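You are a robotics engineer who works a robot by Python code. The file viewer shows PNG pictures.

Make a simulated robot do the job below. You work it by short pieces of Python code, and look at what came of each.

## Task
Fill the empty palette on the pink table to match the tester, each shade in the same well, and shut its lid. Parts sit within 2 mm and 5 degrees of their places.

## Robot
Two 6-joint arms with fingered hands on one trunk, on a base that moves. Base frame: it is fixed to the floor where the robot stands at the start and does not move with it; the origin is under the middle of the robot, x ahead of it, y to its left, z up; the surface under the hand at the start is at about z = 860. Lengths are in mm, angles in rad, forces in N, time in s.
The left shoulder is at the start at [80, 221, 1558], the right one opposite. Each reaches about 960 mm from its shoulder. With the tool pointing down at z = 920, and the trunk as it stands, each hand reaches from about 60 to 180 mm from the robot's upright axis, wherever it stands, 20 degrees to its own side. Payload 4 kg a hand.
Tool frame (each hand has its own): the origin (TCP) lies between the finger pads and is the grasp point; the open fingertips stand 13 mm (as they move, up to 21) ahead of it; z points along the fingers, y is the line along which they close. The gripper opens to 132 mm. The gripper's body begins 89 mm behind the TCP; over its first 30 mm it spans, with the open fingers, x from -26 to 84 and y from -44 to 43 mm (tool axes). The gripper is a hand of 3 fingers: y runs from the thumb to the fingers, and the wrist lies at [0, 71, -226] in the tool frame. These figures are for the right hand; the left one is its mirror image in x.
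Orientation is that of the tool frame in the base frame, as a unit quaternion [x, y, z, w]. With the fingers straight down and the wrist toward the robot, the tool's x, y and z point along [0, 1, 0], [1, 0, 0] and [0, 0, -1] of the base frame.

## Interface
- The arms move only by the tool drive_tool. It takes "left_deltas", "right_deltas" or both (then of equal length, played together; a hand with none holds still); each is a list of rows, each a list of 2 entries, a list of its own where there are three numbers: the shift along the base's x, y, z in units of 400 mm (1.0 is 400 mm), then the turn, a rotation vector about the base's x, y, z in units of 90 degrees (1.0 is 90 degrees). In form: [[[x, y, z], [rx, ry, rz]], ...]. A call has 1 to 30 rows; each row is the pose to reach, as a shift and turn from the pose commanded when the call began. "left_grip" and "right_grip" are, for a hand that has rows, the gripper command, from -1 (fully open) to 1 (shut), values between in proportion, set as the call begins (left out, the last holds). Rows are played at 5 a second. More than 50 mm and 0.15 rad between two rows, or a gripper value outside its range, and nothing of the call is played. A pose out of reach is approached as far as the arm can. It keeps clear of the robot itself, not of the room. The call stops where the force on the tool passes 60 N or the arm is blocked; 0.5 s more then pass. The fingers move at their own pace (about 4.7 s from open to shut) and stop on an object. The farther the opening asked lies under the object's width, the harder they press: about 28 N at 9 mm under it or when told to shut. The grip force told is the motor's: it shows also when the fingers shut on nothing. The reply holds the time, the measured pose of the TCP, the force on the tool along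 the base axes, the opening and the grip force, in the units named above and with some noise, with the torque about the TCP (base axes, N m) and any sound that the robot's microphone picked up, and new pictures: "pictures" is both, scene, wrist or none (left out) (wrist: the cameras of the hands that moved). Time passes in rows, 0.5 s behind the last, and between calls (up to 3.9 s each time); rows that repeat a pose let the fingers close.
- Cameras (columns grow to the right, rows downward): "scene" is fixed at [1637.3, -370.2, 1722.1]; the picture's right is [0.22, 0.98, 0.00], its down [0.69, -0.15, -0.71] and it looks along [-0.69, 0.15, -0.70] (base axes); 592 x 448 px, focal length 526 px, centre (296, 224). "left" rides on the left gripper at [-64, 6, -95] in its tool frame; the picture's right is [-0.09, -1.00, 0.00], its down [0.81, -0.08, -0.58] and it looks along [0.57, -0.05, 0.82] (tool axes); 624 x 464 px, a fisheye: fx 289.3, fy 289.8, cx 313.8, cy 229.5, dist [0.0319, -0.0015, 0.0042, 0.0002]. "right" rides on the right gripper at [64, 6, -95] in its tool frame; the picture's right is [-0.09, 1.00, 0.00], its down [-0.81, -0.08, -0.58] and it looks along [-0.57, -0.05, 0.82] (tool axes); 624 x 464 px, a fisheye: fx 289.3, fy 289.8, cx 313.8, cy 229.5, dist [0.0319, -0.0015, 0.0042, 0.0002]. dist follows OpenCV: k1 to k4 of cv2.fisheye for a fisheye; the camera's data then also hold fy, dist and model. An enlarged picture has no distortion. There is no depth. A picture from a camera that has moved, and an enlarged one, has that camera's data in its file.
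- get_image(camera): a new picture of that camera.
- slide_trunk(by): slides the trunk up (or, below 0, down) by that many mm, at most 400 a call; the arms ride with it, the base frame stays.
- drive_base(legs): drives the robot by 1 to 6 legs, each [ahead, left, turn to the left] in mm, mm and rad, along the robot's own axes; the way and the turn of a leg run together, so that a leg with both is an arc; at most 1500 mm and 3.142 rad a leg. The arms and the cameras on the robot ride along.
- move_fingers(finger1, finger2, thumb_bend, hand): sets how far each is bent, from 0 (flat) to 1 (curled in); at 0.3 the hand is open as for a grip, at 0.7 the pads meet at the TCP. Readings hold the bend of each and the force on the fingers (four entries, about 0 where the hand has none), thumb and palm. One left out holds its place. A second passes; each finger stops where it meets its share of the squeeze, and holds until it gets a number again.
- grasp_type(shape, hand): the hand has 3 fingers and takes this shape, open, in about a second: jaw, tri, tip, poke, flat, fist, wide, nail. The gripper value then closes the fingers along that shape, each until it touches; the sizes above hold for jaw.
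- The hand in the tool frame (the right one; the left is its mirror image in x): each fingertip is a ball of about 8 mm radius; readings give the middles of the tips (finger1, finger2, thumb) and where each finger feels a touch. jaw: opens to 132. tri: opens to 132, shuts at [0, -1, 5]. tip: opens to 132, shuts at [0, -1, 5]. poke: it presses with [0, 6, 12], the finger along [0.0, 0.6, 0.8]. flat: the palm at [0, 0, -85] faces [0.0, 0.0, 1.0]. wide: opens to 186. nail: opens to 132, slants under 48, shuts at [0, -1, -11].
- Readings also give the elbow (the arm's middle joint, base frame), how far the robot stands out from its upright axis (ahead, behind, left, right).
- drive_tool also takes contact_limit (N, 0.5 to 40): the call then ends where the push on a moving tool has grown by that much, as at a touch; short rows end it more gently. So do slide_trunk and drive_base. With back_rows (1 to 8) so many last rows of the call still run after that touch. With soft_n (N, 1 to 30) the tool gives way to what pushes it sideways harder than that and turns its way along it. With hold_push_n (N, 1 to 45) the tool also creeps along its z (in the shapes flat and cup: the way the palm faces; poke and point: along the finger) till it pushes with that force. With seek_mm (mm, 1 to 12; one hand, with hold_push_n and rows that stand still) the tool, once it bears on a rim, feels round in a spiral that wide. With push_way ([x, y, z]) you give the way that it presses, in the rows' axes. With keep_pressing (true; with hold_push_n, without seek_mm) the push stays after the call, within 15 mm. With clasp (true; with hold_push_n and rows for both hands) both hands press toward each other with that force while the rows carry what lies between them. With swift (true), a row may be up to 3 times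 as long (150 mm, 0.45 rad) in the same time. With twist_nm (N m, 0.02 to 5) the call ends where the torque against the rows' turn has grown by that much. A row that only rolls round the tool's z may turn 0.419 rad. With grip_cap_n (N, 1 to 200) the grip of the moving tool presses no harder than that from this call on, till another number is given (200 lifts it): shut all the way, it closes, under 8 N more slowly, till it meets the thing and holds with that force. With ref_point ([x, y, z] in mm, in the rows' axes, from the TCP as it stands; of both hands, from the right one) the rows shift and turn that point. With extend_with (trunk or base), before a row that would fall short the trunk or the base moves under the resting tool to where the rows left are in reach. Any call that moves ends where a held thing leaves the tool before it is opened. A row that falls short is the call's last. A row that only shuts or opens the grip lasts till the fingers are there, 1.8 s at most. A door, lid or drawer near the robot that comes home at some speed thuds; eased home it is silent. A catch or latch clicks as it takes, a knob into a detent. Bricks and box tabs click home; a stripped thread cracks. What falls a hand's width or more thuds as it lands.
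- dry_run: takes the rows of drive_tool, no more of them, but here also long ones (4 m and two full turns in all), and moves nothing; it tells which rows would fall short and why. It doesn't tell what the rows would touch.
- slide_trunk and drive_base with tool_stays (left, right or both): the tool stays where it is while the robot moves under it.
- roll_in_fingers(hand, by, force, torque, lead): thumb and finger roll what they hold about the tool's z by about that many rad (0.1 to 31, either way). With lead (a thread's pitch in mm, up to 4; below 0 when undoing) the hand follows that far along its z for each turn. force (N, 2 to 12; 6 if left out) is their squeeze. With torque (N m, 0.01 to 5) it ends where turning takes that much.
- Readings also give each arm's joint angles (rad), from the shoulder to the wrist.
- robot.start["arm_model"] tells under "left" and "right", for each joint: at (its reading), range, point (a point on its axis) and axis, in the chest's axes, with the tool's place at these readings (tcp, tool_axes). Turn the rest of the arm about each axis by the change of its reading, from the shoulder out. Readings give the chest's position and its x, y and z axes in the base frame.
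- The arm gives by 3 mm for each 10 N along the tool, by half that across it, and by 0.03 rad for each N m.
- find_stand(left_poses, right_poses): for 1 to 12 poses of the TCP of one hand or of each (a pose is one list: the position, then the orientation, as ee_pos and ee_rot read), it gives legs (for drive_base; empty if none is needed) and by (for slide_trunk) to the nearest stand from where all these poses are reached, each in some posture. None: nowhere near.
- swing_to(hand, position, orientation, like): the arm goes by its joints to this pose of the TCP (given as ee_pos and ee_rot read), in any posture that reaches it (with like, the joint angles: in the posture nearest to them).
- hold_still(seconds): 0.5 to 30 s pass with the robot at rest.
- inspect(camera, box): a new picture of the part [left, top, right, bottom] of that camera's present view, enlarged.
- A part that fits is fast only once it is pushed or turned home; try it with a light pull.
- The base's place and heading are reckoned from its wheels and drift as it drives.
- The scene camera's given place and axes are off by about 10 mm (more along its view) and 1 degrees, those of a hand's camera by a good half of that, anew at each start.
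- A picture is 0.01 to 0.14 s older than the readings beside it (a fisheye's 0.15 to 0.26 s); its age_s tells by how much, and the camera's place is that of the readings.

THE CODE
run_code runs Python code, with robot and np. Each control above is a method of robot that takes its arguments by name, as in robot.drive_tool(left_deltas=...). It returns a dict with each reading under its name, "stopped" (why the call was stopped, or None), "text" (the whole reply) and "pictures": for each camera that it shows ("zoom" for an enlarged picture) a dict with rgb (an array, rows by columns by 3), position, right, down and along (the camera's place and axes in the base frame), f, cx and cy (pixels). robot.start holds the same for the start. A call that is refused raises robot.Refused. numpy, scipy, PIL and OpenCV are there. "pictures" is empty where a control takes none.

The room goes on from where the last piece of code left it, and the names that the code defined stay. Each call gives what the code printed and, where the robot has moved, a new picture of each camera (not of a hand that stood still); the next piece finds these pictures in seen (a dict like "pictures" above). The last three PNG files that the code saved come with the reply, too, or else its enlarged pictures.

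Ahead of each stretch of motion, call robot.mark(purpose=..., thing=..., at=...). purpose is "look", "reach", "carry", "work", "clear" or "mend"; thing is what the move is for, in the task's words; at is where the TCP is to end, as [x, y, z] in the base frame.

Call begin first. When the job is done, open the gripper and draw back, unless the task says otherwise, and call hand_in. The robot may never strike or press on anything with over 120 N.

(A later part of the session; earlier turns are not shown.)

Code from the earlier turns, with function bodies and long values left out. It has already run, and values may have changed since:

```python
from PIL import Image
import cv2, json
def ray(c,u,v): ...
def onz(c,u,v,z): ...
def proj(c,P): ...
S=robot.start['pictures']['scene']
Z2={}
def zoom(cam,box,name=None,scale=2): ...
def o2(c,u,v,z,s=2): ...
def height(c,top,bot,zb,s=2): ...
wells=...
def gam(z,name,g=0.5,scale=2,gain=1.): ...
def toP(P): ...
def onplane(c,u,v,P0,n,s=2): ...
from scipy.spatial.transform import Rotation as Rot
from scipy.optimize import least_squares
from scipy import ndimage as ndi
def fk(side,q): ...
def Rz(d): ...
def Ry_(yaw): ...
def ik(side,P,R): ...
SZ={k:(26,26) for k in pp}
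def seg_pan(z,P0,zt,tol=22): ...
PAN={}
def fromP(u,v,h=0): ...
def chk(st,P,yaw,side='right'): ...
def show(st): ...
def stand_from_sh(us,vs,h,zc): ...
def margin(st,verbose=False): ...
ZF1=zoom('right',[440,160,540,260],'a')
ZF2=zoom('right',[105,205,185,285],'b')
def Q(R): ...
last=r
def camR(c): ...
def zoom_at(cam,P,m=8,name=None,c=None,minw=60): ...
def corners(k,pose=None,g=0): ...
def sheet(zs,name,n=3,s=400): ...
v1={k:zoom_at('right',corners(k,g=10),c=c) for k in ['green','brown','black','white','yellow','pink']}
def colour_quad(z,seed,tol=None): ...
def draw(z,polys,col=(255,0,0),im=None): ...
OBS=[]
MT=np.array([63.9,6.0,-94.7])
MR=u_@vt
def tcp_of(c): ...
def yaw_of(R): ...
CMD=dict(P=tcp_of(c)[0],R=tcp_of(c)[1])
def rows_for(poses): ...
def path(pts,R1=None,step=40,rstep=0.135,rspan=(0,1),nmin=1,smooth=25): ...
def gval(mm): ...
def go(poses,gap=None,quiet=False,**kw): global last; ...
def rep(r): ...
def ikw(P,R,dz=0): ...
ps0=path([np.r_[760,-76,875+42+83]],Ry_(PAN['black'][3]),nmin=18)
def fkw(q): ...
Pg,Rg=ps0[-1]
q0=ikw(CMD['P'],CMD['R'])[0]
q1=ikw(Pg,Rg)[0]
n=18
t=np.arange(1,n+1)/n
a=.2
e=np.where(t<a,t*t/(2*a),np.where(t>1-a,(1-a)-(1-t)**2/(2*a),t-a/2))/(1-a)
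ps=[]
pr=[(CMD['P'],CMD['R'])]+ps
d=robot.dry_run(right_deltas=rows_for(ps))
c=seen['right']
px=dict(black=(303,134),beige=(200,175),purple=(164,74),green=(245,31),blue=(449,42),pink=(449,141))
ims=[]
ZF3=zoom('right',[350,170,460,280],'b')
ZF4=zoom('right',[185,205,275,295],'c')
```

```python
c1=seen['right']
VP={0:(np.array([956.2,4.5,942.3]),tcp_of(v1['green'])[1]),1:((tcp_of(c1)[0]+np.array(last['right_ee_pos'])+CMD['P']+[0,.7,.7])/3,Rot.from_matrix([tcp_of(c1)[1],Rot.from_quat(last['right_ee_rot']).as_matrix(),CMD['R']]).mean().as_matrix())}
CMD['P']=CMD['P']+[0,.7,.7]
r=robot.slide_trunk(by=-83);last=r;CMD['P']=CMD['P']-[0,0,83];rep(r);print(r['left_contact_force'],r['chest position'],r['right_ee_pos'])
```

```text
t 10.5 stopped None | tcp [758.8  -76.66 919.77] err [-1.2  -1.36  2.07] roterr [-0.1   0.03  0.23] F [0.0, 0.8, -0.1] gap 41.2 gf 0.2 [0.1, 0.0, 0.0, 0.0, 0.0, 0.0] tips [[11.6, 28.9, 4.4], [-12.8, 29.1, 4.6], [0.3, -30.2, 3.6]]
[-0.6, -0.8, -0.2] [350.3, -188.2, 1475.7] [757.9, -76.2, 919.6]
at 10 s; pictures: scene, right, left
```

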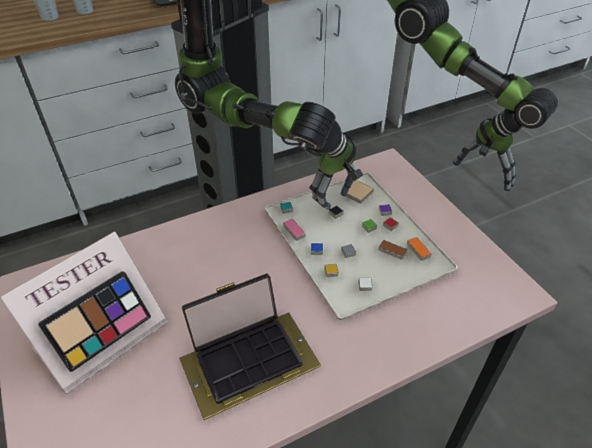

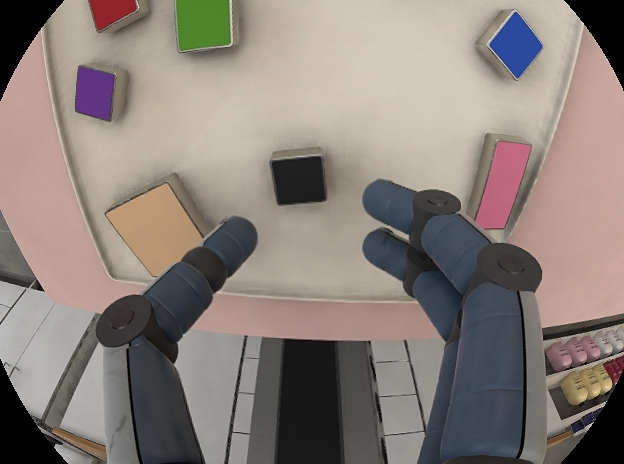

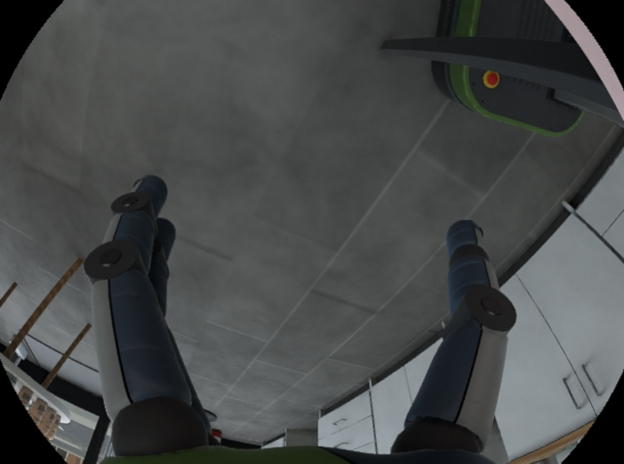

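```python
def meas_pose(r=None):
    r=r or last
    c=robot.get_image(camera='right')['pictures']['right'];P,R=tcp_of(c)
    return (P+np.array(r['right_ee_pos']))/2,Rot.from_matrix([R,Rot.from_quat(r['right_ee_rot']).as_matrix()]).mean().as_matrix()
c=seen['right'];VP[2]=meas_pose();VP[1]=(np.array([758.7,-76.9,1002.0]),VP[1][1])
px=dict(black=(299,180),purple=(98,92),blue=(513,45),pink=(502,185))
ims=[]
for k,p_ in px.items():
    h=58 if k in('beige','pink') else 42
    z=zoom('right',[p_[0]-h,max(0,p_[1]-h),p_[0]+h,p_[1]+h])
    sd=proj(z,np.array(z['position'])+100*camR(z)@camR(c).T@ray(c,*p_))[0]
    q=colour_quad(z,sd);OBS.append((2,k,z,q));ims.append(draw(z,[q]))
    if k=='black': zk=z
Image.fromarray(zk['rgb']).resize((1248,1248),Image.LANCZOS).save('b.png')
sheet(ims,'a',2)
def cray(z,q):
    q=np.atleast_2d(np.array(q,float));d=np.c_[(q[:,0]-z['cx'])/z['f'],(q[:,1]-z['cy'])/z['f'],np.ones(len(q))]
    return d/np.linalg.norm(d,axis=1)[:,None]
FT=[(ZF3,[12,29.0,4.6],[(250,187),(205,207),(160,265),(135,325),(128,380),(140,450),(175,510)],0),
(ZF3,[-12,29.0,4.6],[(270,672),(205,705),(160,755),(135,810),(127,860),(135,905),(155,962)],0),
(ZF4,[0,-30.0,3.8],[(830,190),(900,225),(965,277),(1005,330),(1028,390),(1032,460),(1031,522)],1),
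(ZF1,[12,74,4.7],[(500,309),(440,330),(380,362),(335,405),(308,455),(302,500),(310,545),(335,595)],0),
(ZF1,[-12,74,4.7],[(320,762),(270,783),(225,820),(200,860),(193,900),(198,945)],0),
(ZF2,[0,-75.2,3.8],[(720,372),(800,381),(860,407),(920,445),(960,490),(982,545),(991,620)],1)]
SG=np.array([(1,1),(-1,1),(-1,-1),(1,-1)])
NN={k:(1+(SZ[k][0]>30),1+(SZ[k][1]>30)) for k in SZ}
def ba(wf=1.):
    names=sorted({o[1] for o in OBS});vs=sorted(VP);obs=[]
    for v,k,z,q in OBS:
        W=np.array([onz(z,*a,880) for a in q]);W-=W.mean(0);M=corners(k)-PAN[k][:3]
        idx=[np.argmin(np.linalg.norm(W-m,axis=1)) for m in M];obs.append((v,k,cray(z,q[idx])))
    def un(x):
        mt=MT+x[:3];mr=Rot.from_rotvec(x[3:6]/100).as_matrix()@MR
        pv={v:(VP[v][0]+x[11+6*i:14+6*i],Rot.from_rotvec(x[14+6*i:17+6*i]/100).as_matrix()@VP[v][1]) for i,v in enumerate(vs)}
        o=11+6*len(vs);pn={k:np.array([x[o+3*i],x[o+3*i+1],x[6],x[o+3*i+2]]) for i,k in enumerate(names)}
        return mt,mr,pv,pn
    def res(x,split=False):
        mt,mr,pv,pn=un(x);r1=[];r2=[]
        for v,k,d in obs:
            P,R=pv[v];w=x[7]+(np.array(NN[k])-1)*x[8]
            W=pn[k][:3]+np.c_[SG*w/2,np.zeros(4)]@Rz(pn[k][3]).T
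            Pc=((W-P)@R-mt)@mr;r1.append((Pc-d*np.linalg.norm(Pc,axis=1)[:,None]).ravel())
        for z,cn,q,j in FT:
            d=cray(z,np.array(q)/2);pc=(np.array(cn)-mt)@mr;r2.append(np.linalg.norm(np.cross(d,pc),axis=1)-x[9+j])
        r1=np.concatenate(r1);r2=np.concatenate(r2)
        if split: return r1,r2
        pr=np.r_[x[:3]/5,x[3:6]/1.,(x[9]-8.2)/.4,(x[10]-9)/.5,(x[11:11+6*len(vs)].reshape(-1,6)/[.6,.6,.6,.15,.15,.15]).ravel()]
        return np.r_[r1/.08,r2/.5*wf,pr]
    x0=np.r_[np.zeros(6),880,24.5,32,8,9,np.zeros(6*len(vs)),np.concatenate([PAN[k][[0,1,3]] for k in names])]
    s=least_squares(res,x0);r1,r2=res(s.x,True);sd=np.sqrt(np.diag(np.linalg.inv(s.jac.T@s.jac)))
    print('x',s.x[:11],'\nsd',sd[:11],'rms',r1.std(),r2.std());print(s.x[11:11+6*len(vs)].reshape(-1,6))
    return un(s.x),s.x
_=ba(0.01)
(mt,mr,pv,pn),xb=ba()
for k in pn: print(k,pn[k],pn[k]-PAN[k])
```

```text
x [  2.01   1.27   0.37  -0.19   0.32   0.11 881.95  24.38  31.92   8.2    9.  ] 
sd [1.07 1.07 4.84 0.1  0.12 0.97 5.13 0.24 0.32 0.4  0.5 ] rms 0.045048580129422554 1.4919784255951116
[[-0.01  0.02  0.11 -0.13 -0.05 -0.08]
 [ 0.29  0.52 -0.31  0.01 -0.01  0.08]
 [-0.27 -0.54  0.2   0.01 -0.14 -0.  ]]
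x [  2.4    1.27   5.04  -0.18   0.31  -0.   877.55  24.34  31.88   8.1    8.61] 
sd [0.26 0.36 0.42 0.1  0.12 0.25 1.1  0.13 0.18 0.23 0.27] rms 0.045025293508937574 0.20814045659803176
[[ 0.17 -0.1   0.12 -0.12 -0.06 -0.07]
 [ 0.2   0.58 -0.38  0.   -0.01  0.09]
 [-0.37 -0.48  0.26  0.01 -0.15  0.  ]]
beige [697.78   2.98 877.55  38.71] [-20.3   13.02   2.55   0.42]
black [759.61 -70.13 877.55 -65.03] [-18.26  12.04   2.55   0.74]
blue [ 867.71 -143.74  877.55   75.85] [-15.03  11.38   2.55   0.43]
brown [904.84  21.68 877.55  46.87] [-15.79  14.9    2.55   0.45]
green [821.71  -5.86 877.55  18.28] [-17.32  13.7    2.55   0.35]
pink [ 797.1  -180.81  877.55   19.93] [-16.41  10.04   2.55   0.24]
purple [777.69  48.62 877.55  86.71] [-18.69  14.75   2.55   0.59]
white [987.1  -67.94 877.55  77.88] [-12.78  13.61   2.55   0.43]
yellow [ 935.52 -128.16  877.55   85.03] [-13.61  12.13   2.55   0.29]
at 10 s; pictures: b.png, a.png
```

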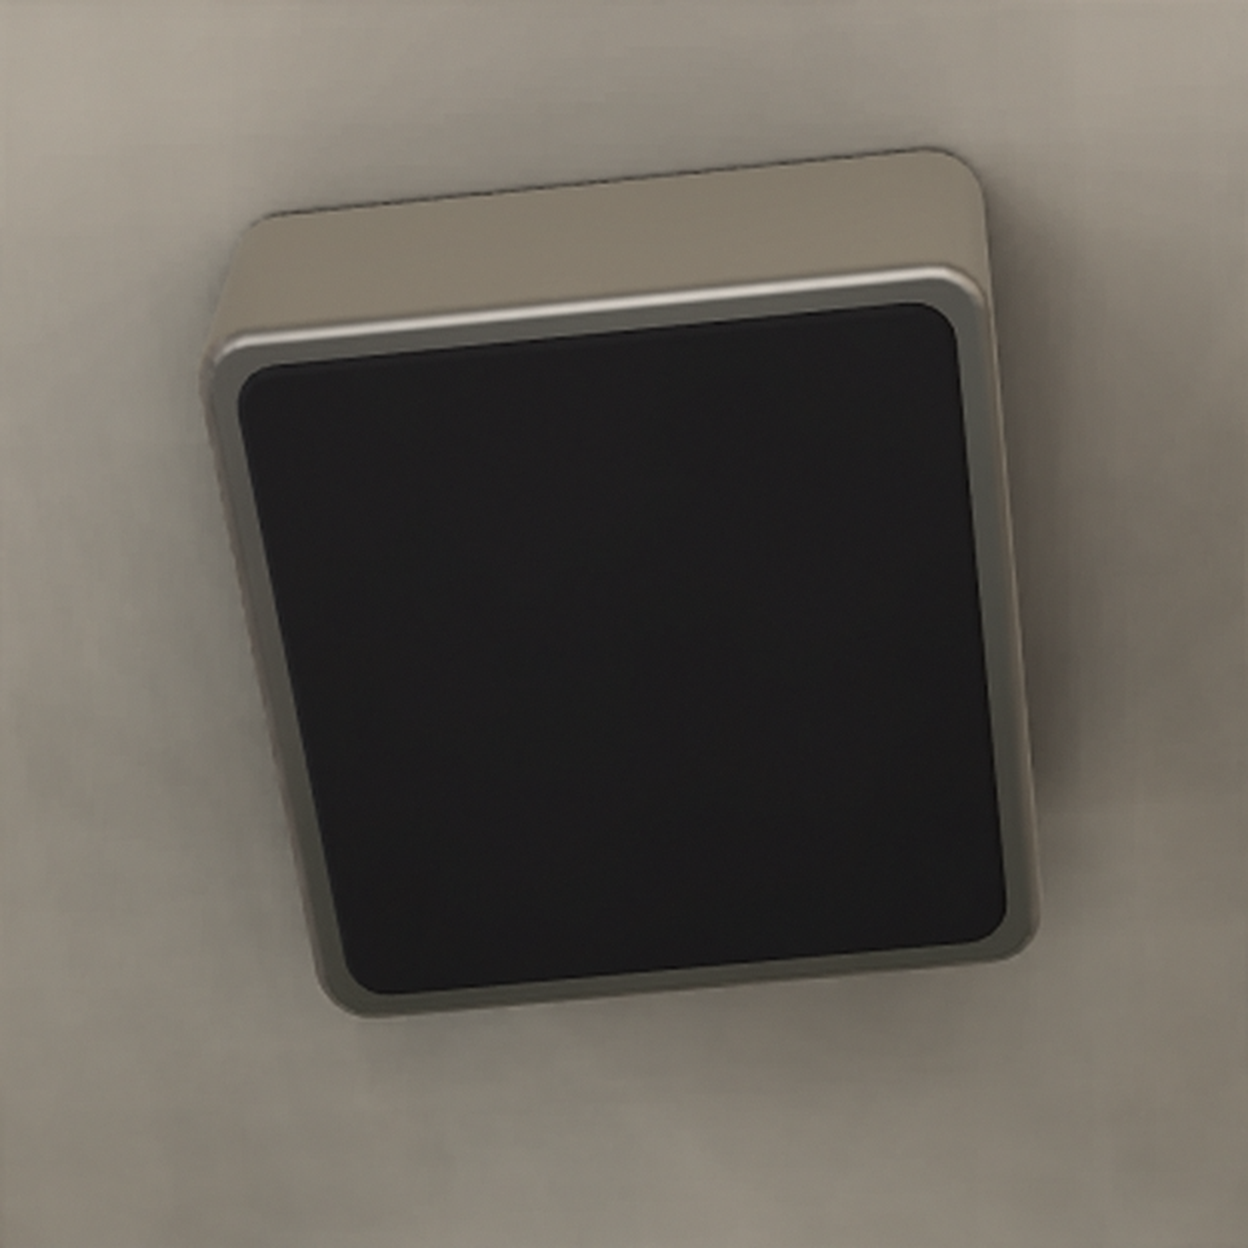

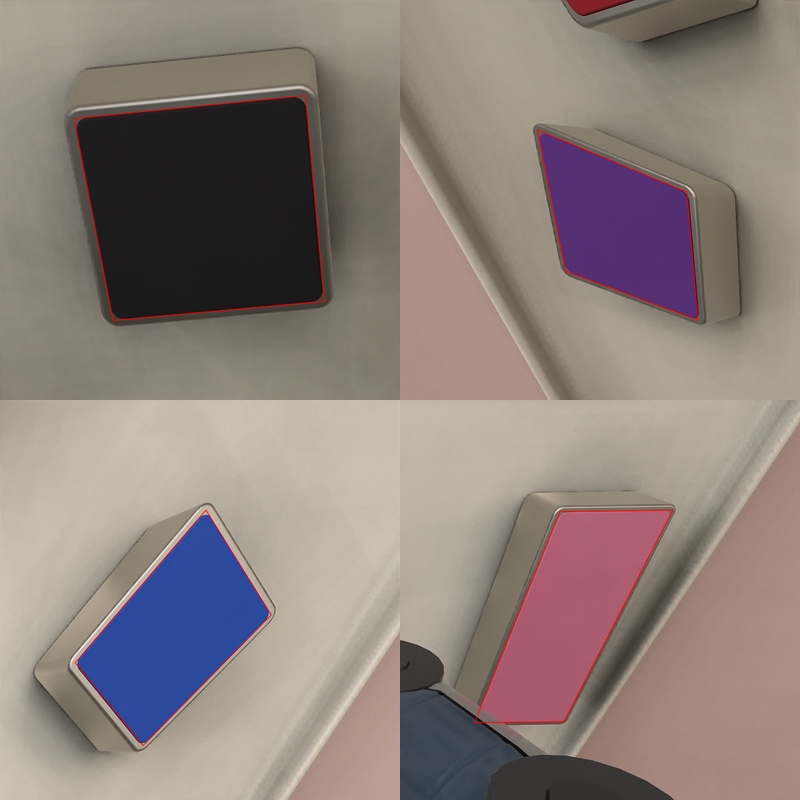

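```python
PAN0={k:v.copy() for k,v in PAN.items()}
CS,PITCH=24.43,32.0
def cam_at(z,P,R):
    Rc=R@mr;d=dict(z);d.update(position=P+R@mt,right=Rc[:,0],down=Rc[:,1],along=Rc[:,2]);return d
zc=cam_at(zk,*pv[2])
def loc(P,k): return Rz(-pn[k][3])@(P-pn[k][:3])
print([loc(o2(zc,*q,877.2),'black') for q in [(257,690),(1020,620),(690,989),(590,297)]])
for h in (11,12,13): print(h,loc(o2(zc,590,181,877.55-h),'black'))
# recalibrate scene camera on the pans
ks=list(pn);uv=proj(S,[PAN0[k][:3] for k in ks])
def Sc(x,z=S):
    Rc=Rot.from_rotvec(x[3:]/100).as_matrix()@camR(S);d=dict(z);d.update(position=S['position']+x[:3],right=Rc[:,0],down=Rc[:,1],along=Rc[:,2]);return d
s=least_squares(lambda x:np.r_[(proj(Sc(x),[pn[k][:3] for k in ks])-uv).ravel()/.1,x[:3]/25,x[3:]/2],np.zeros(6));xs=s.x;print(xs,s.fun[:-6].std()*.1)
for k in PAN:
    PAN[k]=pn[k].copy() if k in pn else np.r_[onz(Sc(xs),*proj(S,PAN0[k][:3])[0],877.55),PAN0[k][3]+.4]
pz=Sc(xs,Z2['pal'])
for zt in (874,877,880):
    cen={k:np.mean([o2(pz,*q,zt) for q in w],0) for k,w in wells.items()}
    print(zt,cen['brown'],cen['red'],np.linalg.norm(cen['blue']-cen['teal'])/np.sqrt(13),np.degrees(np.arctan2(*(cen['pink']-cen['teal'])[1::-1]))-90)
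def pan_in_tool(k,guessP,guessR,tol=None,name=None,level=None):
    # guessP, guessR: pan pose in tool frame (top centre; pan z up)
    w=CS+(np.array(NN[k])-1)*PITCH;M=np.c_[SG*w/2,np.zeros(4)]
    c=cam_at(robot.get_image(camera='right')['pictures']['right'],np.zeros(3),np.eye(3))
    z=zoom_at('right',guessP+(M+np.c_[SG*6,np.zeros(4)])@guessR.T,c=c);z=cam_at(z,np.zeros(3),np.eye(3))
    q=colour_quad(z,proj(z,guessP)[0],tol);pq=proj(z,guessP+M@guessR.T)
    q=q[[np.argmin(np.linalg.norm((q-q.mean(0))-(a-pq.mean(0)),axis=1)) for a in pq]]
    def res(x):
        return np.r_[(proj(z,x[:3]+M@(Rot.from_rotvec(x[3:]).as_matrix()@guessR).T)-q).ravel(),x[3:5]*(level or 1)]
    s=least_squares(res,np.r_[guessP,0,0,0])
    if name: Image.fromarray(draw(z,[q])).save(name+'.png')
    print(k,'in tool',s.x[:3],'rot',np.degrees(s.x[3:]),'res',s.fun[:8].std())
    return s.x[:3],Rot.from_rotvec(s.x[3:]).as_matrix()@guessR
RP=np.diag([1,-1,-1.])
pp_,pr_=pan_in_tool('black',pv[2][1].T@(PAN['black'][:3]-pv[2][0]),RP)
Pt=PAN['black'][:3]+[0,0,3.2]+Ry_(PAN['black'][3])@np.array([0,0.3,0]);Rt=Ry_(PAN['black'][3])
print(pv[2][0]-CMD['P'],np.degrees(Rot.from_matrix(pv[2][1]@CMD['R'].T).as_rotvec()))
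CMD['P'],CMD['R']=pv[2][0].copy(),pv[2][1].copy()
robot.mark(purpose='reach',thing='black pan',at=Pt.tolist())
r=go(path([Pt+[0,0,15],Pt],Rt,step=10,smooth=8))
pp_,pr_=pan_in_tool('black',np.array([0,0,3.2]),RP,name='a')
```

```text
[array([-13.52,   0.33,  -0.35]), array([13.5 ,  0.25, -0.35]), array([  0.21, -13.28,  -0.35]), array([ 0.13, 13.37, -0.35])]
11 [ -0.34  13.67 -11.  ]
12 [ -0.43  13.33 -12.  ]
13 [ -0.52  13.   -13.  ]
[ 5.51 13.02 16.68  0.04  0.39  0.84] 0.03427911888453145
874 [1097.05 -336.86  874.  ] [1143.66 -324.86  874.  ] 31.902737949619585 14.664595231332001
877 [1098.95 -336.93  877.  ] [1145.39 -324.97  877.  ] 31.792064102579303 14.66459523133193
880 [1100.84 -337.    880.  ] [1147.13 -325.09  880.  ] 31.681390255539057 14.66459523133203
black in tool [ 4.14 -5.63 42.73] rot [ 0.07 -0.36 -0.53] res 0.1670746413397975
[-2.02 -1.61  2.24] [-0.11 -0.03  0.25]
t 12.1 stopped None | tcp [760.94 -69.54 878.9 ] err [ 1.21  0.87 -1.86] roterr [-0.07 -0.03 -0.4 ] F [-1.0, 0.2, 0.5] gap 41.2 gf 0.1 [0.1, 0.0, 0.1, 0.0, 0.0, 0.1] tips [[11.6, 28.9, 4.4], [-12.8, 29.1, 4.6], [0.3, -30.2, 3.6]]
    ["right joints allow a turn about the tool's z of: [1.047, -0.698]"]
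black in tool [-0.03  0.12  3.58] rot [ 0.06 -0.35 -0.54] res 0.12711572772573881
at 12 s; pictures: scene, right, a.png
```

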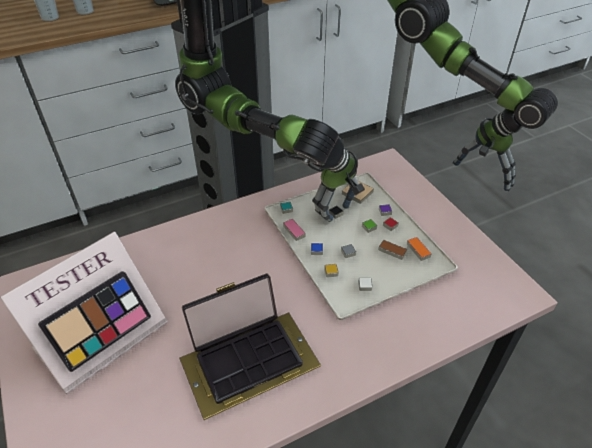

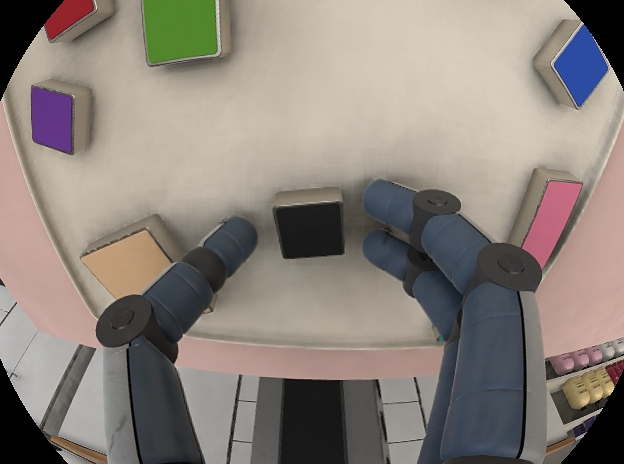

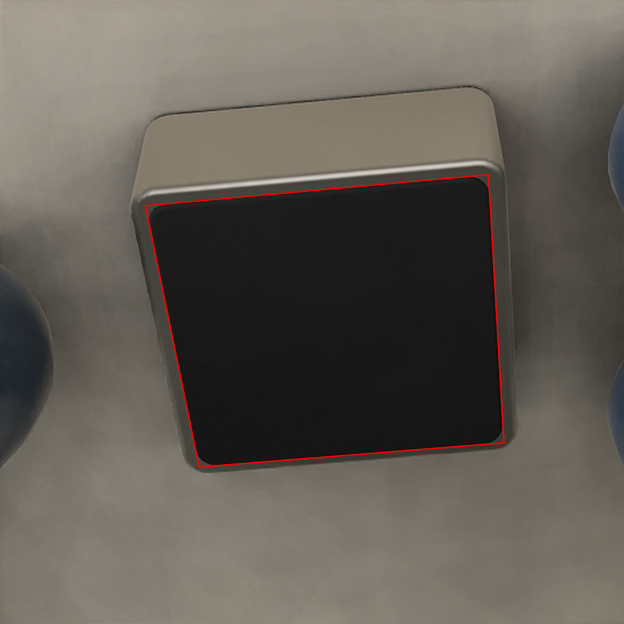

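```python
r=go([(CMD['P'],CMD['R'])],gap=18,grip_cap_n=6)
pp_,pr_=pan_in_tool('black',np.array([0,0,3.2]),RP,tol=16,name='a')
zoom('scene',[300,170,380,230],'b')
```

```text
t 13.7 stopped None | tcp [761.41 -70.03 878.61] err [ 1.68  0.37 -2.14] roterr [-0.08 -0.02 -0.41] F [-0.4, -0.5, -0.1] gap 24.9 gf 5.7 [2.4, 2.8, 0.0, 0.0, 5.4, 0.1] tips [[11.6, 19.4, 5.3], [-11.8, 20.4, 4.8], [0.2, -21.3, 4.3]]
    ['left_mean force: [-0.1, 0.18, 0.07]', 'right_mean force: [0.03, 0.36, 0.17]', 'right_touch: [[12.1, 12.6, 4.3], [-11.6, 12.6, 5.3], [0.2, -13.6, 4.4]]', "right joints allow a turn about the tool's z of: [1.047, -0.698]"]
black in tool [-0.7  -0.21  2.74] rot [ 1.06  0.6  -0.3 ] res 0.7823634550693848
at 14 s; pictures: scene, right, a.png, b.png
```

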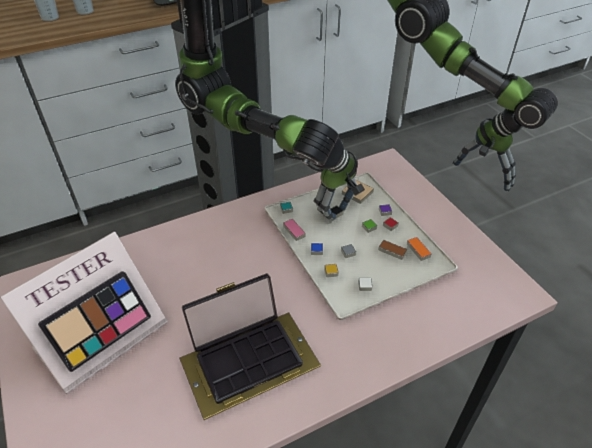

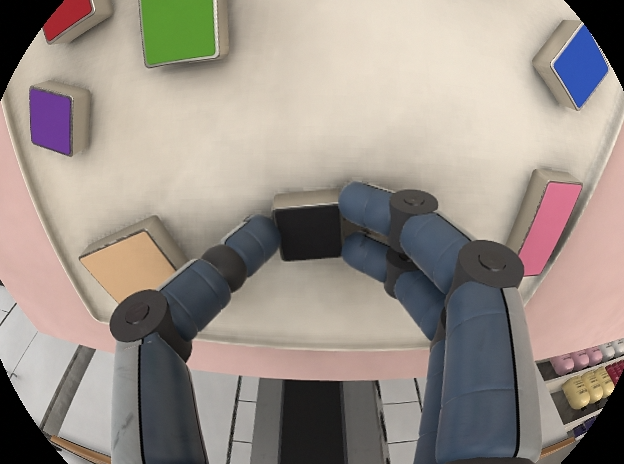

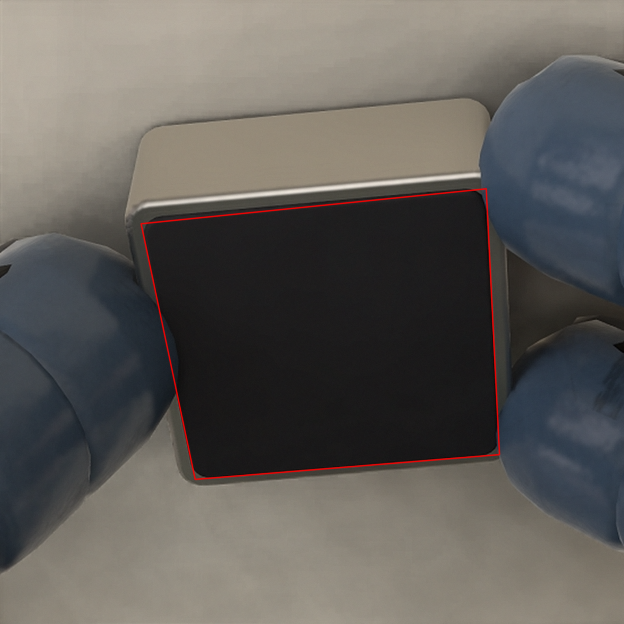

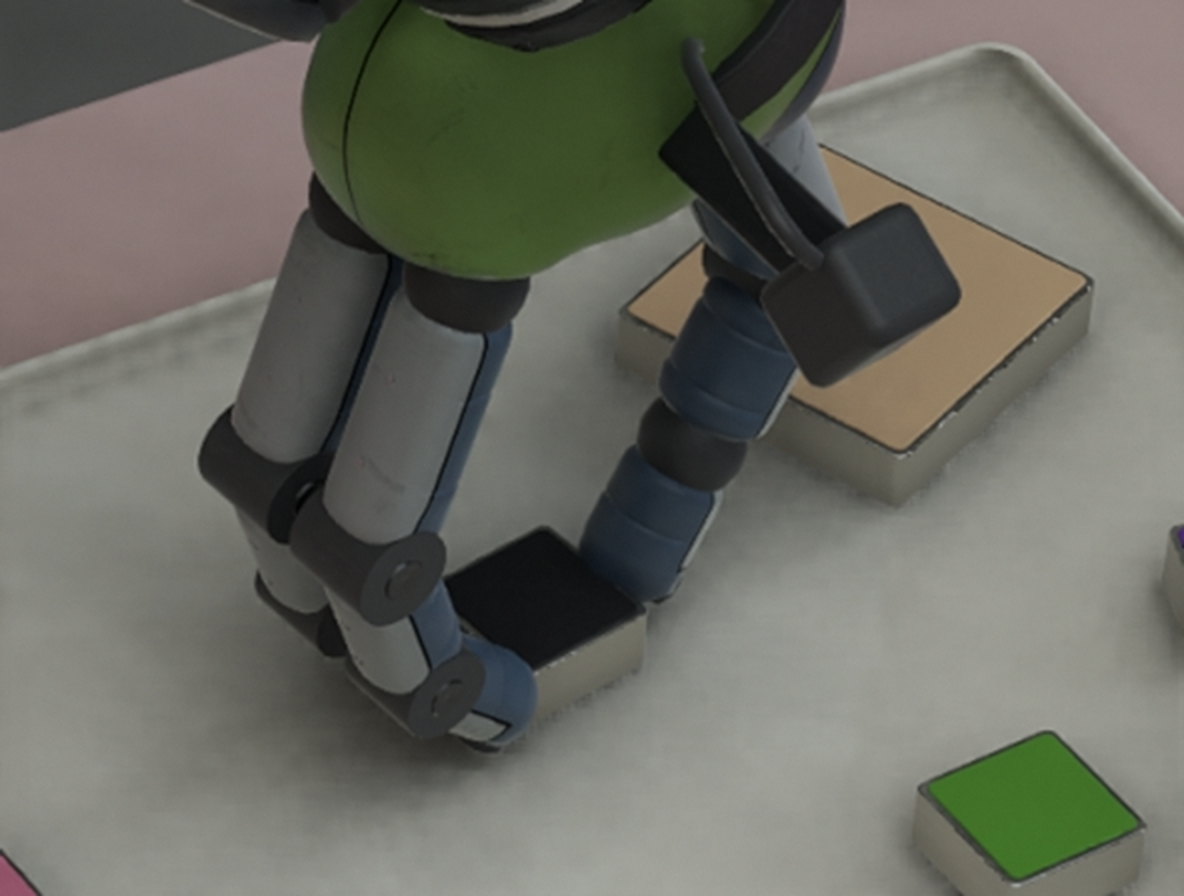

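```python
A0=14.66;C=np.array([1114.0,-332.9,876.]);V=Rz(A0)@[1,0,0];U=Rz(A0)@[0,1,0]
WELL=dict(beige=(-48,-16),brown=(0,-16),black=(32,-32),blue=(64,-32),purple=(32,0),white=(64,0),yellow=(-64,32),teal=(-32,32),red=(0,32),pink=(48,32))
def check(ps):
    d=robot.dry_run(right_deltas=rows_for(ps))['text'].split('\n')[0];print(len(ps),d);return 'fall short' not in d
Pt=fromP(32,-30,34)
ps=path([CMD['P']+[0,0,42],fromP(215,-12,48),fromP(32,-22,48),Pt],Ry_(A0-90),step=42,rspan=(.08,.85),smooth=50)
if check(ps):
    robot.mark(purpose='carry',thing='black pan',at=fromP(32,-32,12).tolist())
    r=go(ps)
    zp=zoom('right',[200,90,480,300],'a')
```

```text
16 every row is in reach
t 18.0 stopped None | tcp [1078.42 -309.99  908.2 ] err [ 1.54 -0.46 -1.8 ] roterr [ 0.04  0.01 -0.19] F [0.0, 0.1, -0.1] gap 24.4 gf 6.7 [2.6, 2.7, 0.0, 0.0, 5.4, 0.1] tips [[11.6, 19.4, 5.3], [-11.8, 20.4, 4.8], [0.2, -21.3, 4.3]]
    ['right_touch: [[10.4, 13.4, 5.3], [-11.5, 12.9, 4.4], [-0.4, -13.7, 4.1]]', "right joints allow a turn about the tool's z of: [1.571, -0.349]"]
at 18 s; pictures: scene, right, a.png
```

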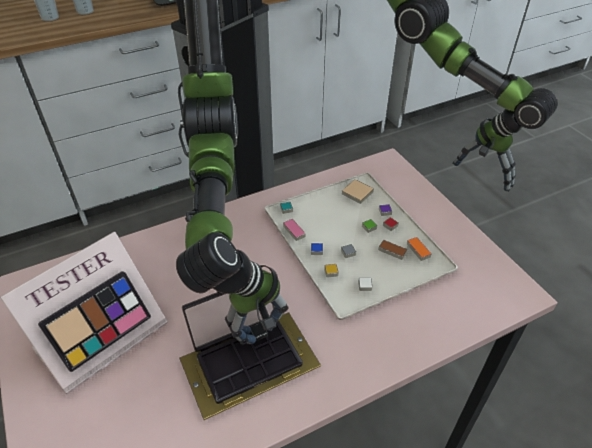

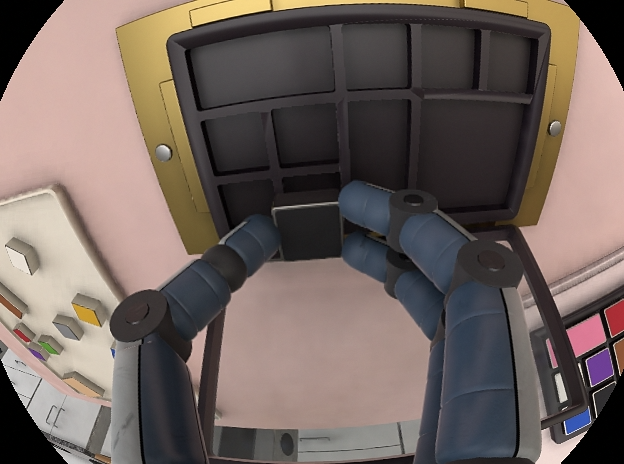

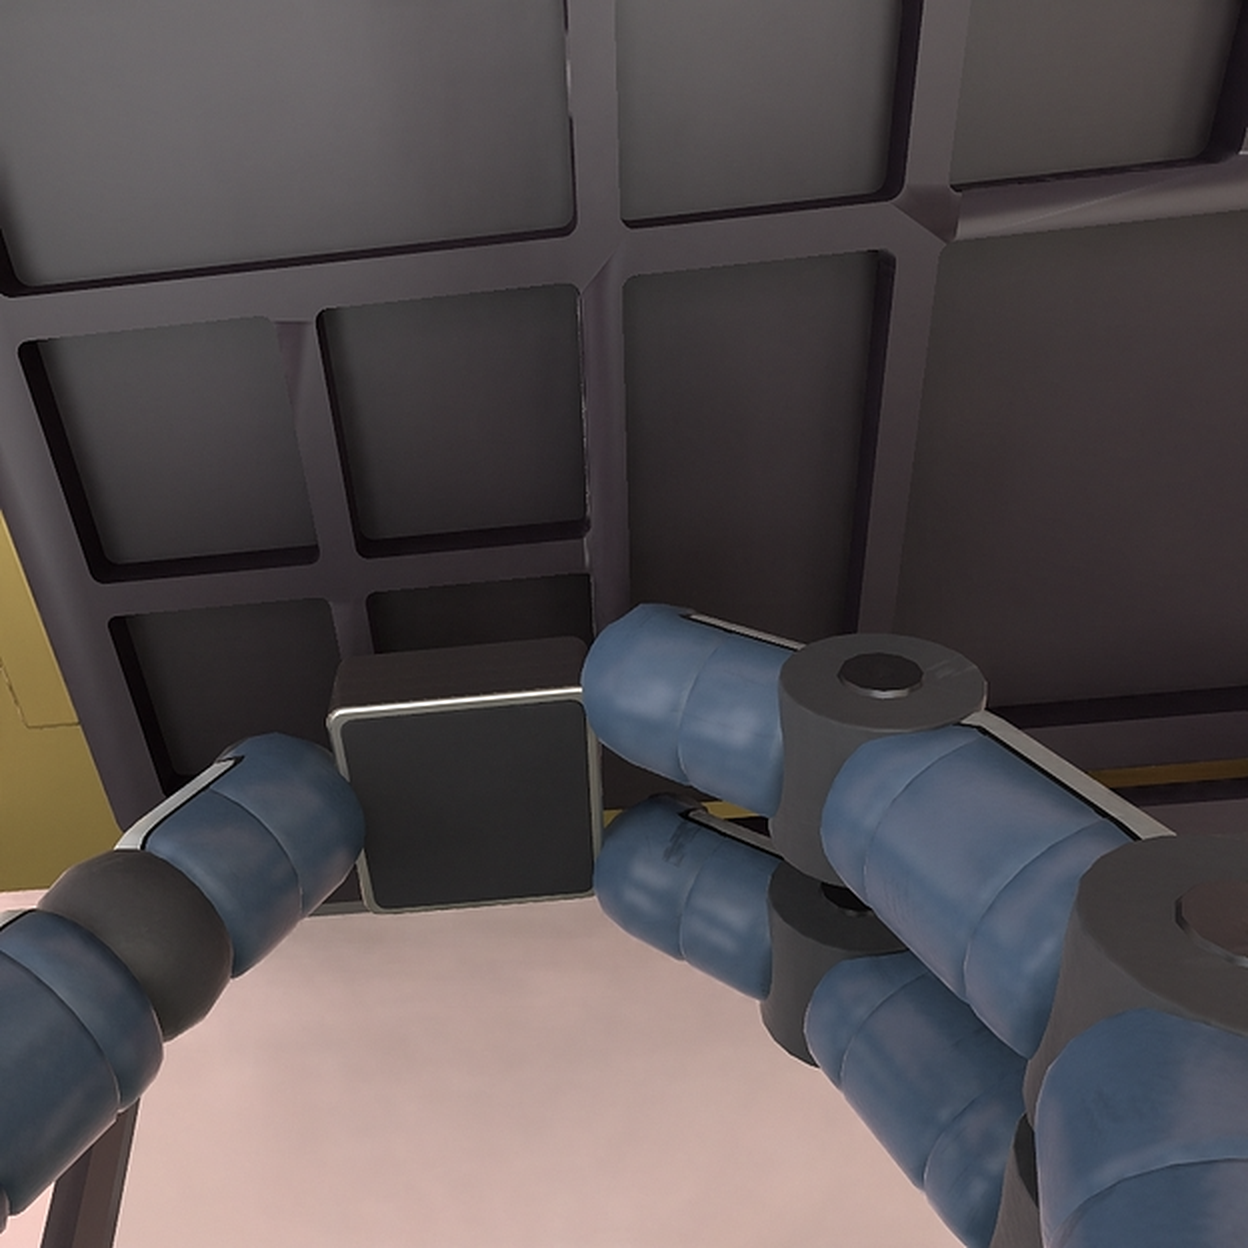

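```python
I3=np.eye(3);O3=np.zeros(3)
def tz(z): return cam_at(z,O3,I3)
def prep(z):
    if 'L' not in z: z['L']=cv2.GaussianBlur(np.sqrt(z['rgb'].astype(np.float32)+4),(0,0),0.8)
    return z['L']
def find_edges(z,P,T,N,rng,along=0.7,ming=0.03,prefer=1.0):
    # P points, T tangents, N normals (3D, camera's frame); search +-rng mm along N. returns offset(mm), strength, ok
    L=prep(z);H,W=L.shape[:2];s=np.arange(-rng,rng+1e-6,0.04);a=np.linspace(-along,along,7)
    G=P[:,None,None]+N[:,None,None]*s[None,:,None,None]+T[:,None,None]*a[None,None,:,None]
    uv=proj(z,G.reshape(-1,3))-.5
    ins=((uv[:,0]>1)&(uv[:,0]<W-2)&(uv[:,1]>1)&(uv[:,1]<H-2)).reshape(len(P),-1).all(1)
    pr=np.stack([ndi.map_coordinates(L[...,ch],[uv[:,1],uv[:,0]],order=1,mode='nearest') for ch in range(3)],-1).reshape(len(P),len(s),len(a),3).mean(2)
    g=np.linalg.norm(ndi.gaussian_filter1d(pr,2.0,axis=1,order=1,mode='nearest'),axis=2)/0.04*0.1
    j=np.argmax(g*np.exp(-.5*(s/(rng*prefer))**2),1);i=np.arange(len(P))
    for _ in range(4):
        j=np.clip(j,1,len(s)-2);j=j+(g[i,j+1]>g[i,j])*1-((g[i,j-1]>g[i,j])&(g[i,j+1]<=g[i,j]))*1
    ok=ins&(j>1)&(j<len(s)-2);j=np.clip(j,1,len(s)-2)
    d=0.5*(g[i,j-1]-g[i,j+1])/np.minimum(g[i,j-1]-2*g[i,j]+g[i,j+1],-1e-9)
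    return s[j]+np.clip(d,-1,1)*.04,g[i,j],ok&(g[i,j]>ming)
def rect_samples(cx,cy,hx,hy,z=0,step=1.5,skip=2.8):
    out=[]
    for sid,(nx,ny) in enumerate([(1,0),(0,1),(-1,0),(0,-1)]):
        h=(hy if nx else hx)-skip
        for t in np.linspace(-h,h,int(2*h/step)+1):
            out.append([cx+nx*hx+(0 if nx else t),cy+ny*hy+(t if nx else 0),z,abs(ny),abs(nx),0,nx,ny,0,sid])
    return np.array(out)
WN=dict(beige=(2,2),brown=(2,1),pink=(1,2));WALL=4.0
def well_model(keys):
    return np.vstack([rect_samples(WELL[k][1],WELL[k][0],(WN.get(k,(1,1))[0]*PITCH-WALL)/2,(WN.get(k,(1,1))[1]*PITCH-WALL)/2) for k in keys])
def hidden(Pt,tips,held=None,pad=3):
    # Pt in tool frame; fingers as capsules
    d=Pt-mt;D=np.linalg.norm(d,axis=1);d=d/D[:,None];h=np.zeros(len(Pt),bool)
    for tp in tips:
        tp=np.array(tp);sg=np.sign(tp[1]);k1=tp+[0,sg*17,-17];k2=np.array([tp[0],sg*(46+abs(tp[1])*.3),-40]);k3=np.array([tp[0],sg*30,-85])
        for a,b,r in [(tp,k1,10),(k1,k2,14),(k2,k3,14)]:
            for t in np.linspace(0,1,6):
                q=a+(b-a)*t-mt;h|=(np.linalg.norm(np.cross(d,q),axis=1)<r+pad)
    if held is not None:
        k,hp,hr=held;w=(27+(np.array(NN[k])-1)*PITCH)/2+2.5
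        o=(mt-hp)@hr;dd=d@hr
        for zz in (0,-6,-12):
            q=o+dd*((zz-o[2])/dd[:,2])[:,None];h|=(np.abs(q[:,0])<w[0])&(np.abs(q[:,1])<w[1])
    return h
def fit_model(zs,M,P,R,rngs,mask=None,free=None,prior=None,ming=0.03,verbose=True):
    # free: matrix (n x m) of extra normal offsets per parameter
    m=0 if free is None else free.shape[1];ex=np.zeros(m);F=np.zeros((len(M),0)) if free is None else free
    for rng in rngs:
        X=P+(M[:,:3]+M[:,6:9]*(F@ex)[:,None])@R.T;T=M[:,3:6]@R.T;N=M[:,6:9]@R.T
        vis=np.ones(len(M),bool) if mask is None else ~mask(X)
        I=[];Dr=[];Oc=[]
        for z in zs:
            uv=proj(z,X);H,W=z['rgb'].shape[:2];ii=np.where(vis&(uv[:,0]>0)&(uv[:,0]<W)&(uv[:,1]>0)&(uv[:,1]<H))[0]
            if len(ii)==0: continue
            o,g,ok=find_edges(z,X[ii],T[ii],N[ii],rng,ming=ming);ii=ii[ok]
            q=X[ii]+N[ii]*o[ok][:,None]-z['position'];I.append(ii);Dr.append(q/np.linalg.norm(q,axis=1)[:,None]);Oc.append(np.tile(z['position'],(len(ii),1)))
        I=np.concatenate(I);Dr=np.vstack(Dr);Oc=np.vstack(Oc)
        def res(x):
            Rn=Rot.from_rotvec(x[3:6]/50).as_matrix()@R;Xn=P+x[:3]+(M[I,:3]+M[I,6:9]*(F[I]@x[6:])[:,None])@Rn.T
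            n=np.cross(Dr,M[I,3:6]@Rn.T);n/=np.linalg.norm(n,axis=1)[:,None];n*=np.sign((n*N[I]).sum(1))[:,None]
            r=((Xn-Oc)*n).sum(1)
            return r if prior is None else np.r_[r,np.repeat(prior(P+x[:3],Rn),100)/10]
        s=least_squares(res,np.r_[np.zeros(6),ex],loss='cauchy',f_scale=max(rng/6,.05))
        P=P+s.x[:3];R=Rot.from_rotvec(s.x[3:6]/50).as_matrix()@R;ex=s.x[6:]
    r=s.fun[:len(I)]
    info=dict(I=I,r=r,ex=ex,mad=np.median(np.abs(r)),inl=(np.abs(r)<.12).mean())
    if verbose: print('   n',len(I),'mad %.3f inl %.2f'%(info['mad'],info['inl']),'extra',ex)
    return P,R,info
def dots(z,X,col=(255,0,0),im=None):
    im=(255*(z['rgb']/255.)**.7).astype(np.uint8) if im is None else im
    for u,v in proj(z,X):
        if 0<=u<im.shape[1] and 0<=v<im.shape[0]: cv2.circle(im,(int((u-.5)*16),int((v-.5)*16)),16,col,-1,cv2.LINE_AA,4)
    return im
z=tz(zp)
pts=[((14,78),(16,343)),((-14,78),(92,586)),((-14,50),(322,560)),((14,46),(314,310)),((18,18),(577,235)),((18,-14),(903,198)),((14,-14),(897,249)),((-18,78),(106,618))]
Pm,Rm=meas_pose();R_=Rm.T@Rz(A0);P_=Rm.T@(C-Pm)
s=least_squares(lambda x:(proj(z,x[:3]+np.array([[a[0],a[1],0] for a,b in pts])@(Rot.from_rotvec(x[3:]).as_matrix()@R_).T)-np.array([b for a,b in pts])/2).ravel(),np.r_[P_,0,0,0])
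print(P_,s.x[:3],np.degrees(s.x[3:]),s.fun.std())
P_=s.x[:3];R_=Rot.from_rotvec(s.x[3:]).as_matrix()@R_
tiles=[tz(zoom('right',b)) for b in [(170,10,300,130),(290,5,420,125),(410,5,560,130),(170,110,300,240),(280,100,410,230),(400,110,550,250)]]
M=well_model(WELL);held=('black',pp_,pr_)
P_,R_,inf=fit_model(tiles,M,P_,R_,[.8,.5,.35,.3],mask=lambda X:hidden(X,last['right_fingertips'],held),free=np.c_[abs(M[:,6]),abs(M[:,7])])
print('palette in base',Pm+Rm@P_,Rot.from_matrix(Rm@R_).as_euler('xyz',degrees=True),'by cmd',CMD['P']+CMD['R']@P_,Rot.from_matrix(CMD['R']@R_).as_euler('xyz',degrees=True))
X=P_+M[:,:3]@R_.T
sheet([dots(t,X[inf['I'][np.abs(inf['r'])<.12]],(0,255,0),dots(t,X)) for t in tiles],'a',3,520)
```

```text
[28.83 31.83 31.96] [30.31 33.11 32.3 ] [-0.21 -0.54 -0.31] 1.0523925104044183
   n 888 mad 0.017 inl 0.96 extra [-0.14 -0.12]
palette in base [1115.82 -333.79  875.96] [ 0.04 -0.08 14.89] by cmd [1114.65 -333.91  878.  ] [ 0.01 -0.13 15.08]
at 18 s; pictures: a.png
```

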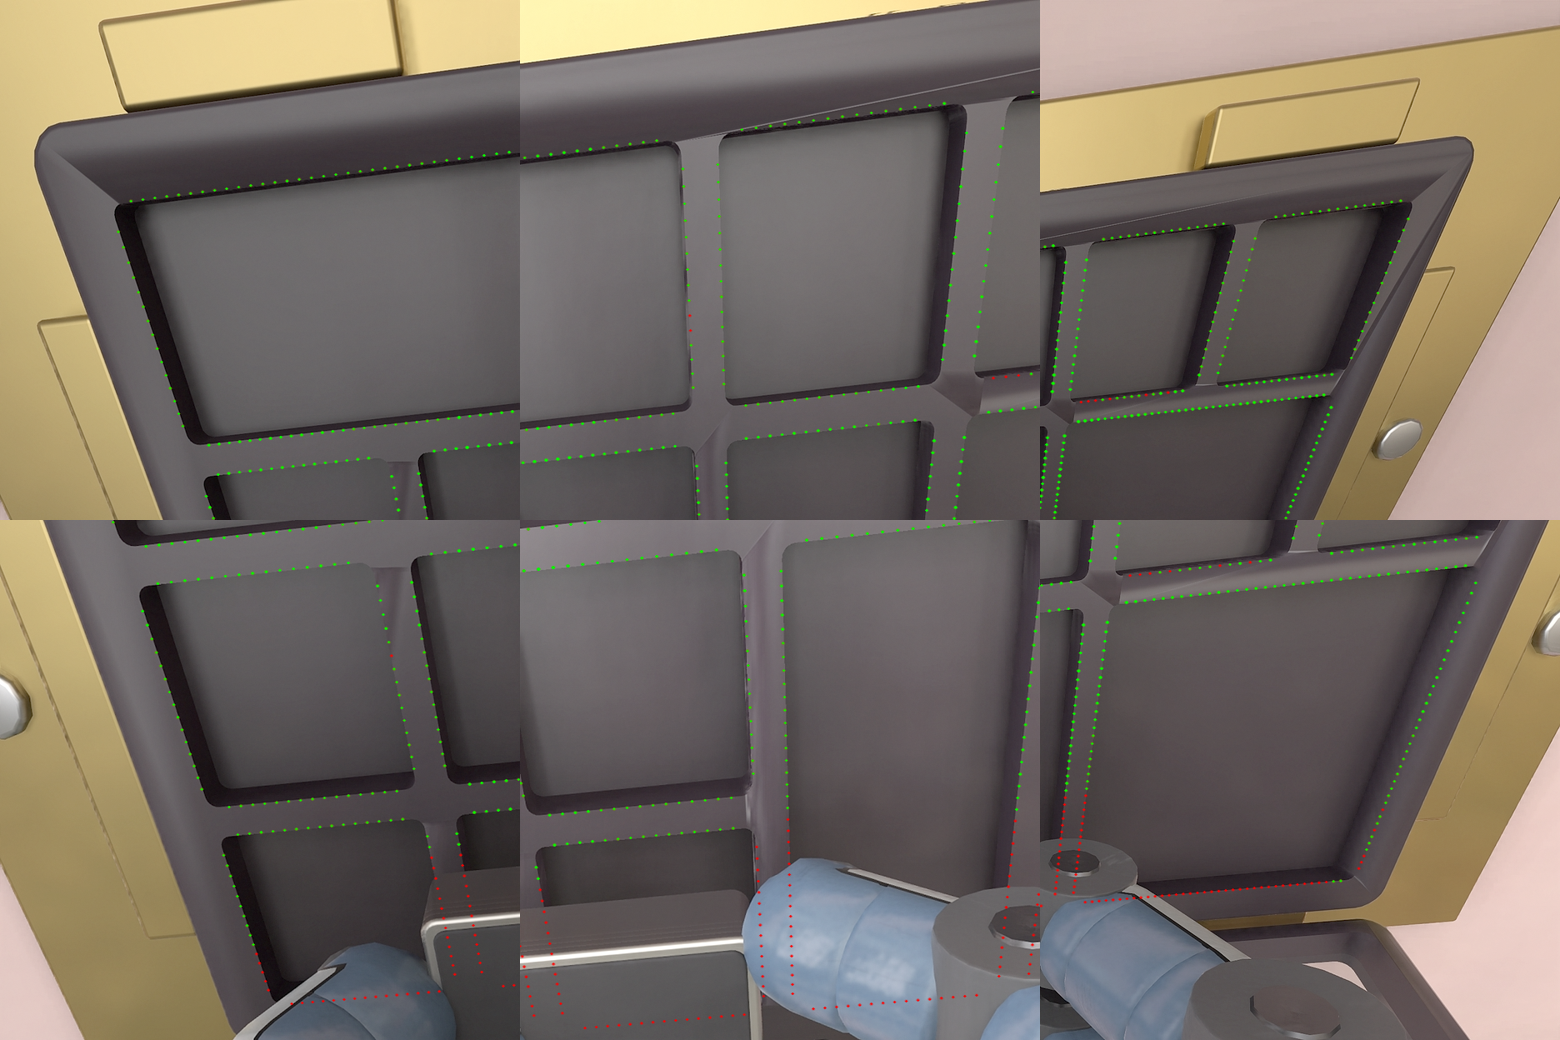

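```python
WALL=4.26
PALT=(P_.copy(),R_.copy())
# well depth
Mw=well_model(WELL);cl_=(mt-P_)@R_
far=((cl_-Mw[:,:3])*Mw[:,6:9]).sum(1)<-25
out=[]
for t in tiles:
    X=P_+(Mw[far,:3]+[0,0,-5.8])@R_.T;o,g,ok=find_edges(t,X,Mw[far,3:6]@R_.T,np.tile(R_[:,2],(far.sum(),1)),1.5);ok&=~hidden(X,last['right_fingertips'],held);out+=list(o[ok]-5.8)
print('depth',np.percentile(out,[25,50,75]))
# outer outline of palette
Mo=rect_samples(0,0,54,86,skip=6)
for sd in range(4):
    out=[];m_=Mo[Mo[:,9]==sd]
    for t in tiles:
        X=P_+m_[:,:3]@R_.T;o,g,ok=find_edges(t,X,m_[:,3:6]@R_.T,m_[:,6:9]@R_.T,2.,ming=.2);ok&=~hidden(X,last['right_fingertips'],held);out+=list(o[ok])
    if out: print('outer',sd,len(out),np.percentile(out,[25,50,75]))
def pan_model(k,hp=0.3,cam=None):
    w=(CS+(np.array(NN[k])-1)*PITCH)/2;M=rect_samples(0,0,w[0],w[1],step=1.,skip=2.2)
    if cam is not None: M[((cam-M[:,:3])*M[:,6:9]).sum(1)>0,2]=-hp
    return M
# refit sizes on the tray views
for v,k,z,q in OBS:
    if k in('white',): continue
    zc=cam_at(z,*pv[v]);Rk=Rz(pn[k][3]);M=pan_model(k,0.3,(zc['position']-pn[k][:3])@Rk)
    P,R,inf=fit_model([zc],M,pn[k][:3],Rk,[.5,.35,.3],free=np.c_[abs(M[:,6]),abs(M[:,7])],prior=lambda P,R:np.r_[P[2]-877.55,R[2,:2]*50]*10,verbose=False)
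    print(v,k,CS+2*inf['ex'],round(inf['mad'],3),P-pn[k][:3])
zh=tz(zoom('right',[268,186,350,268],'a'))
z=[o[2] for o in OBS if o[1]=='yellow'][0];Image.fromarray(z['rgb'][80:400,80:420]).resize((1248,1175),Image.BICUBIC).save('b.png')
```

```text
depth [-6.18 -5.99 -5.95]
outer 0 100 [-0.11 -0.09  0.59]
outer 1 64 [-0.34 -0.33 -0.31]
outer 3 86 [-0.54 -0.48 -0.44]
0 green [24.33 24.39] 0.003 [-0.07 -0.09 -0.  ]
0 brown [24.3  24.39] 0.004 [ 0.03  0.05 -0.  ]
0 black [24.33 24.32] 0.003 [-0.08 -0.07 -0.  ]
0 yellow [24.29 24.39] 0.004 [-0.08 -0.09 -0.  ]
0 pink [23.99 24.23] 0.011 [-0.14 -0.29 -0.  ]
1 black [24.39 24.34] 0.001 [-0.05  0.   -0.  ]
1 beige [24.21 24.17] 0.009 [-0.08 -0.03 -0.  ]
1 purple [24.39 24.43] 0.001 [-0.  -0.1 -0. ]
1 green [24.45 24.4 ] 0.002 [-0.01  0.03 -0.  ]
1 blue [24.33 24.37] 0.003 [-0.04 -0.03 -0.  ]
1 pink [24.81 24.2 ] 0.008 [ 0.27  0.01 -0.  ]
2 black [24.38 24.34] 0.002 [-0.05  0.   -0.  ]
2 purple [24.38 24.39] 0.004 [-0.   -0.11 -0.  ]
2 blue [24.34 24.37] 0.002 [-0.02 -0.05 -0.  ]
2 pink [24.06 24.2 ] 0.01 [-0.09 -0.16 -0.  ]
at 18 s; pictures: a.png, b.png
```

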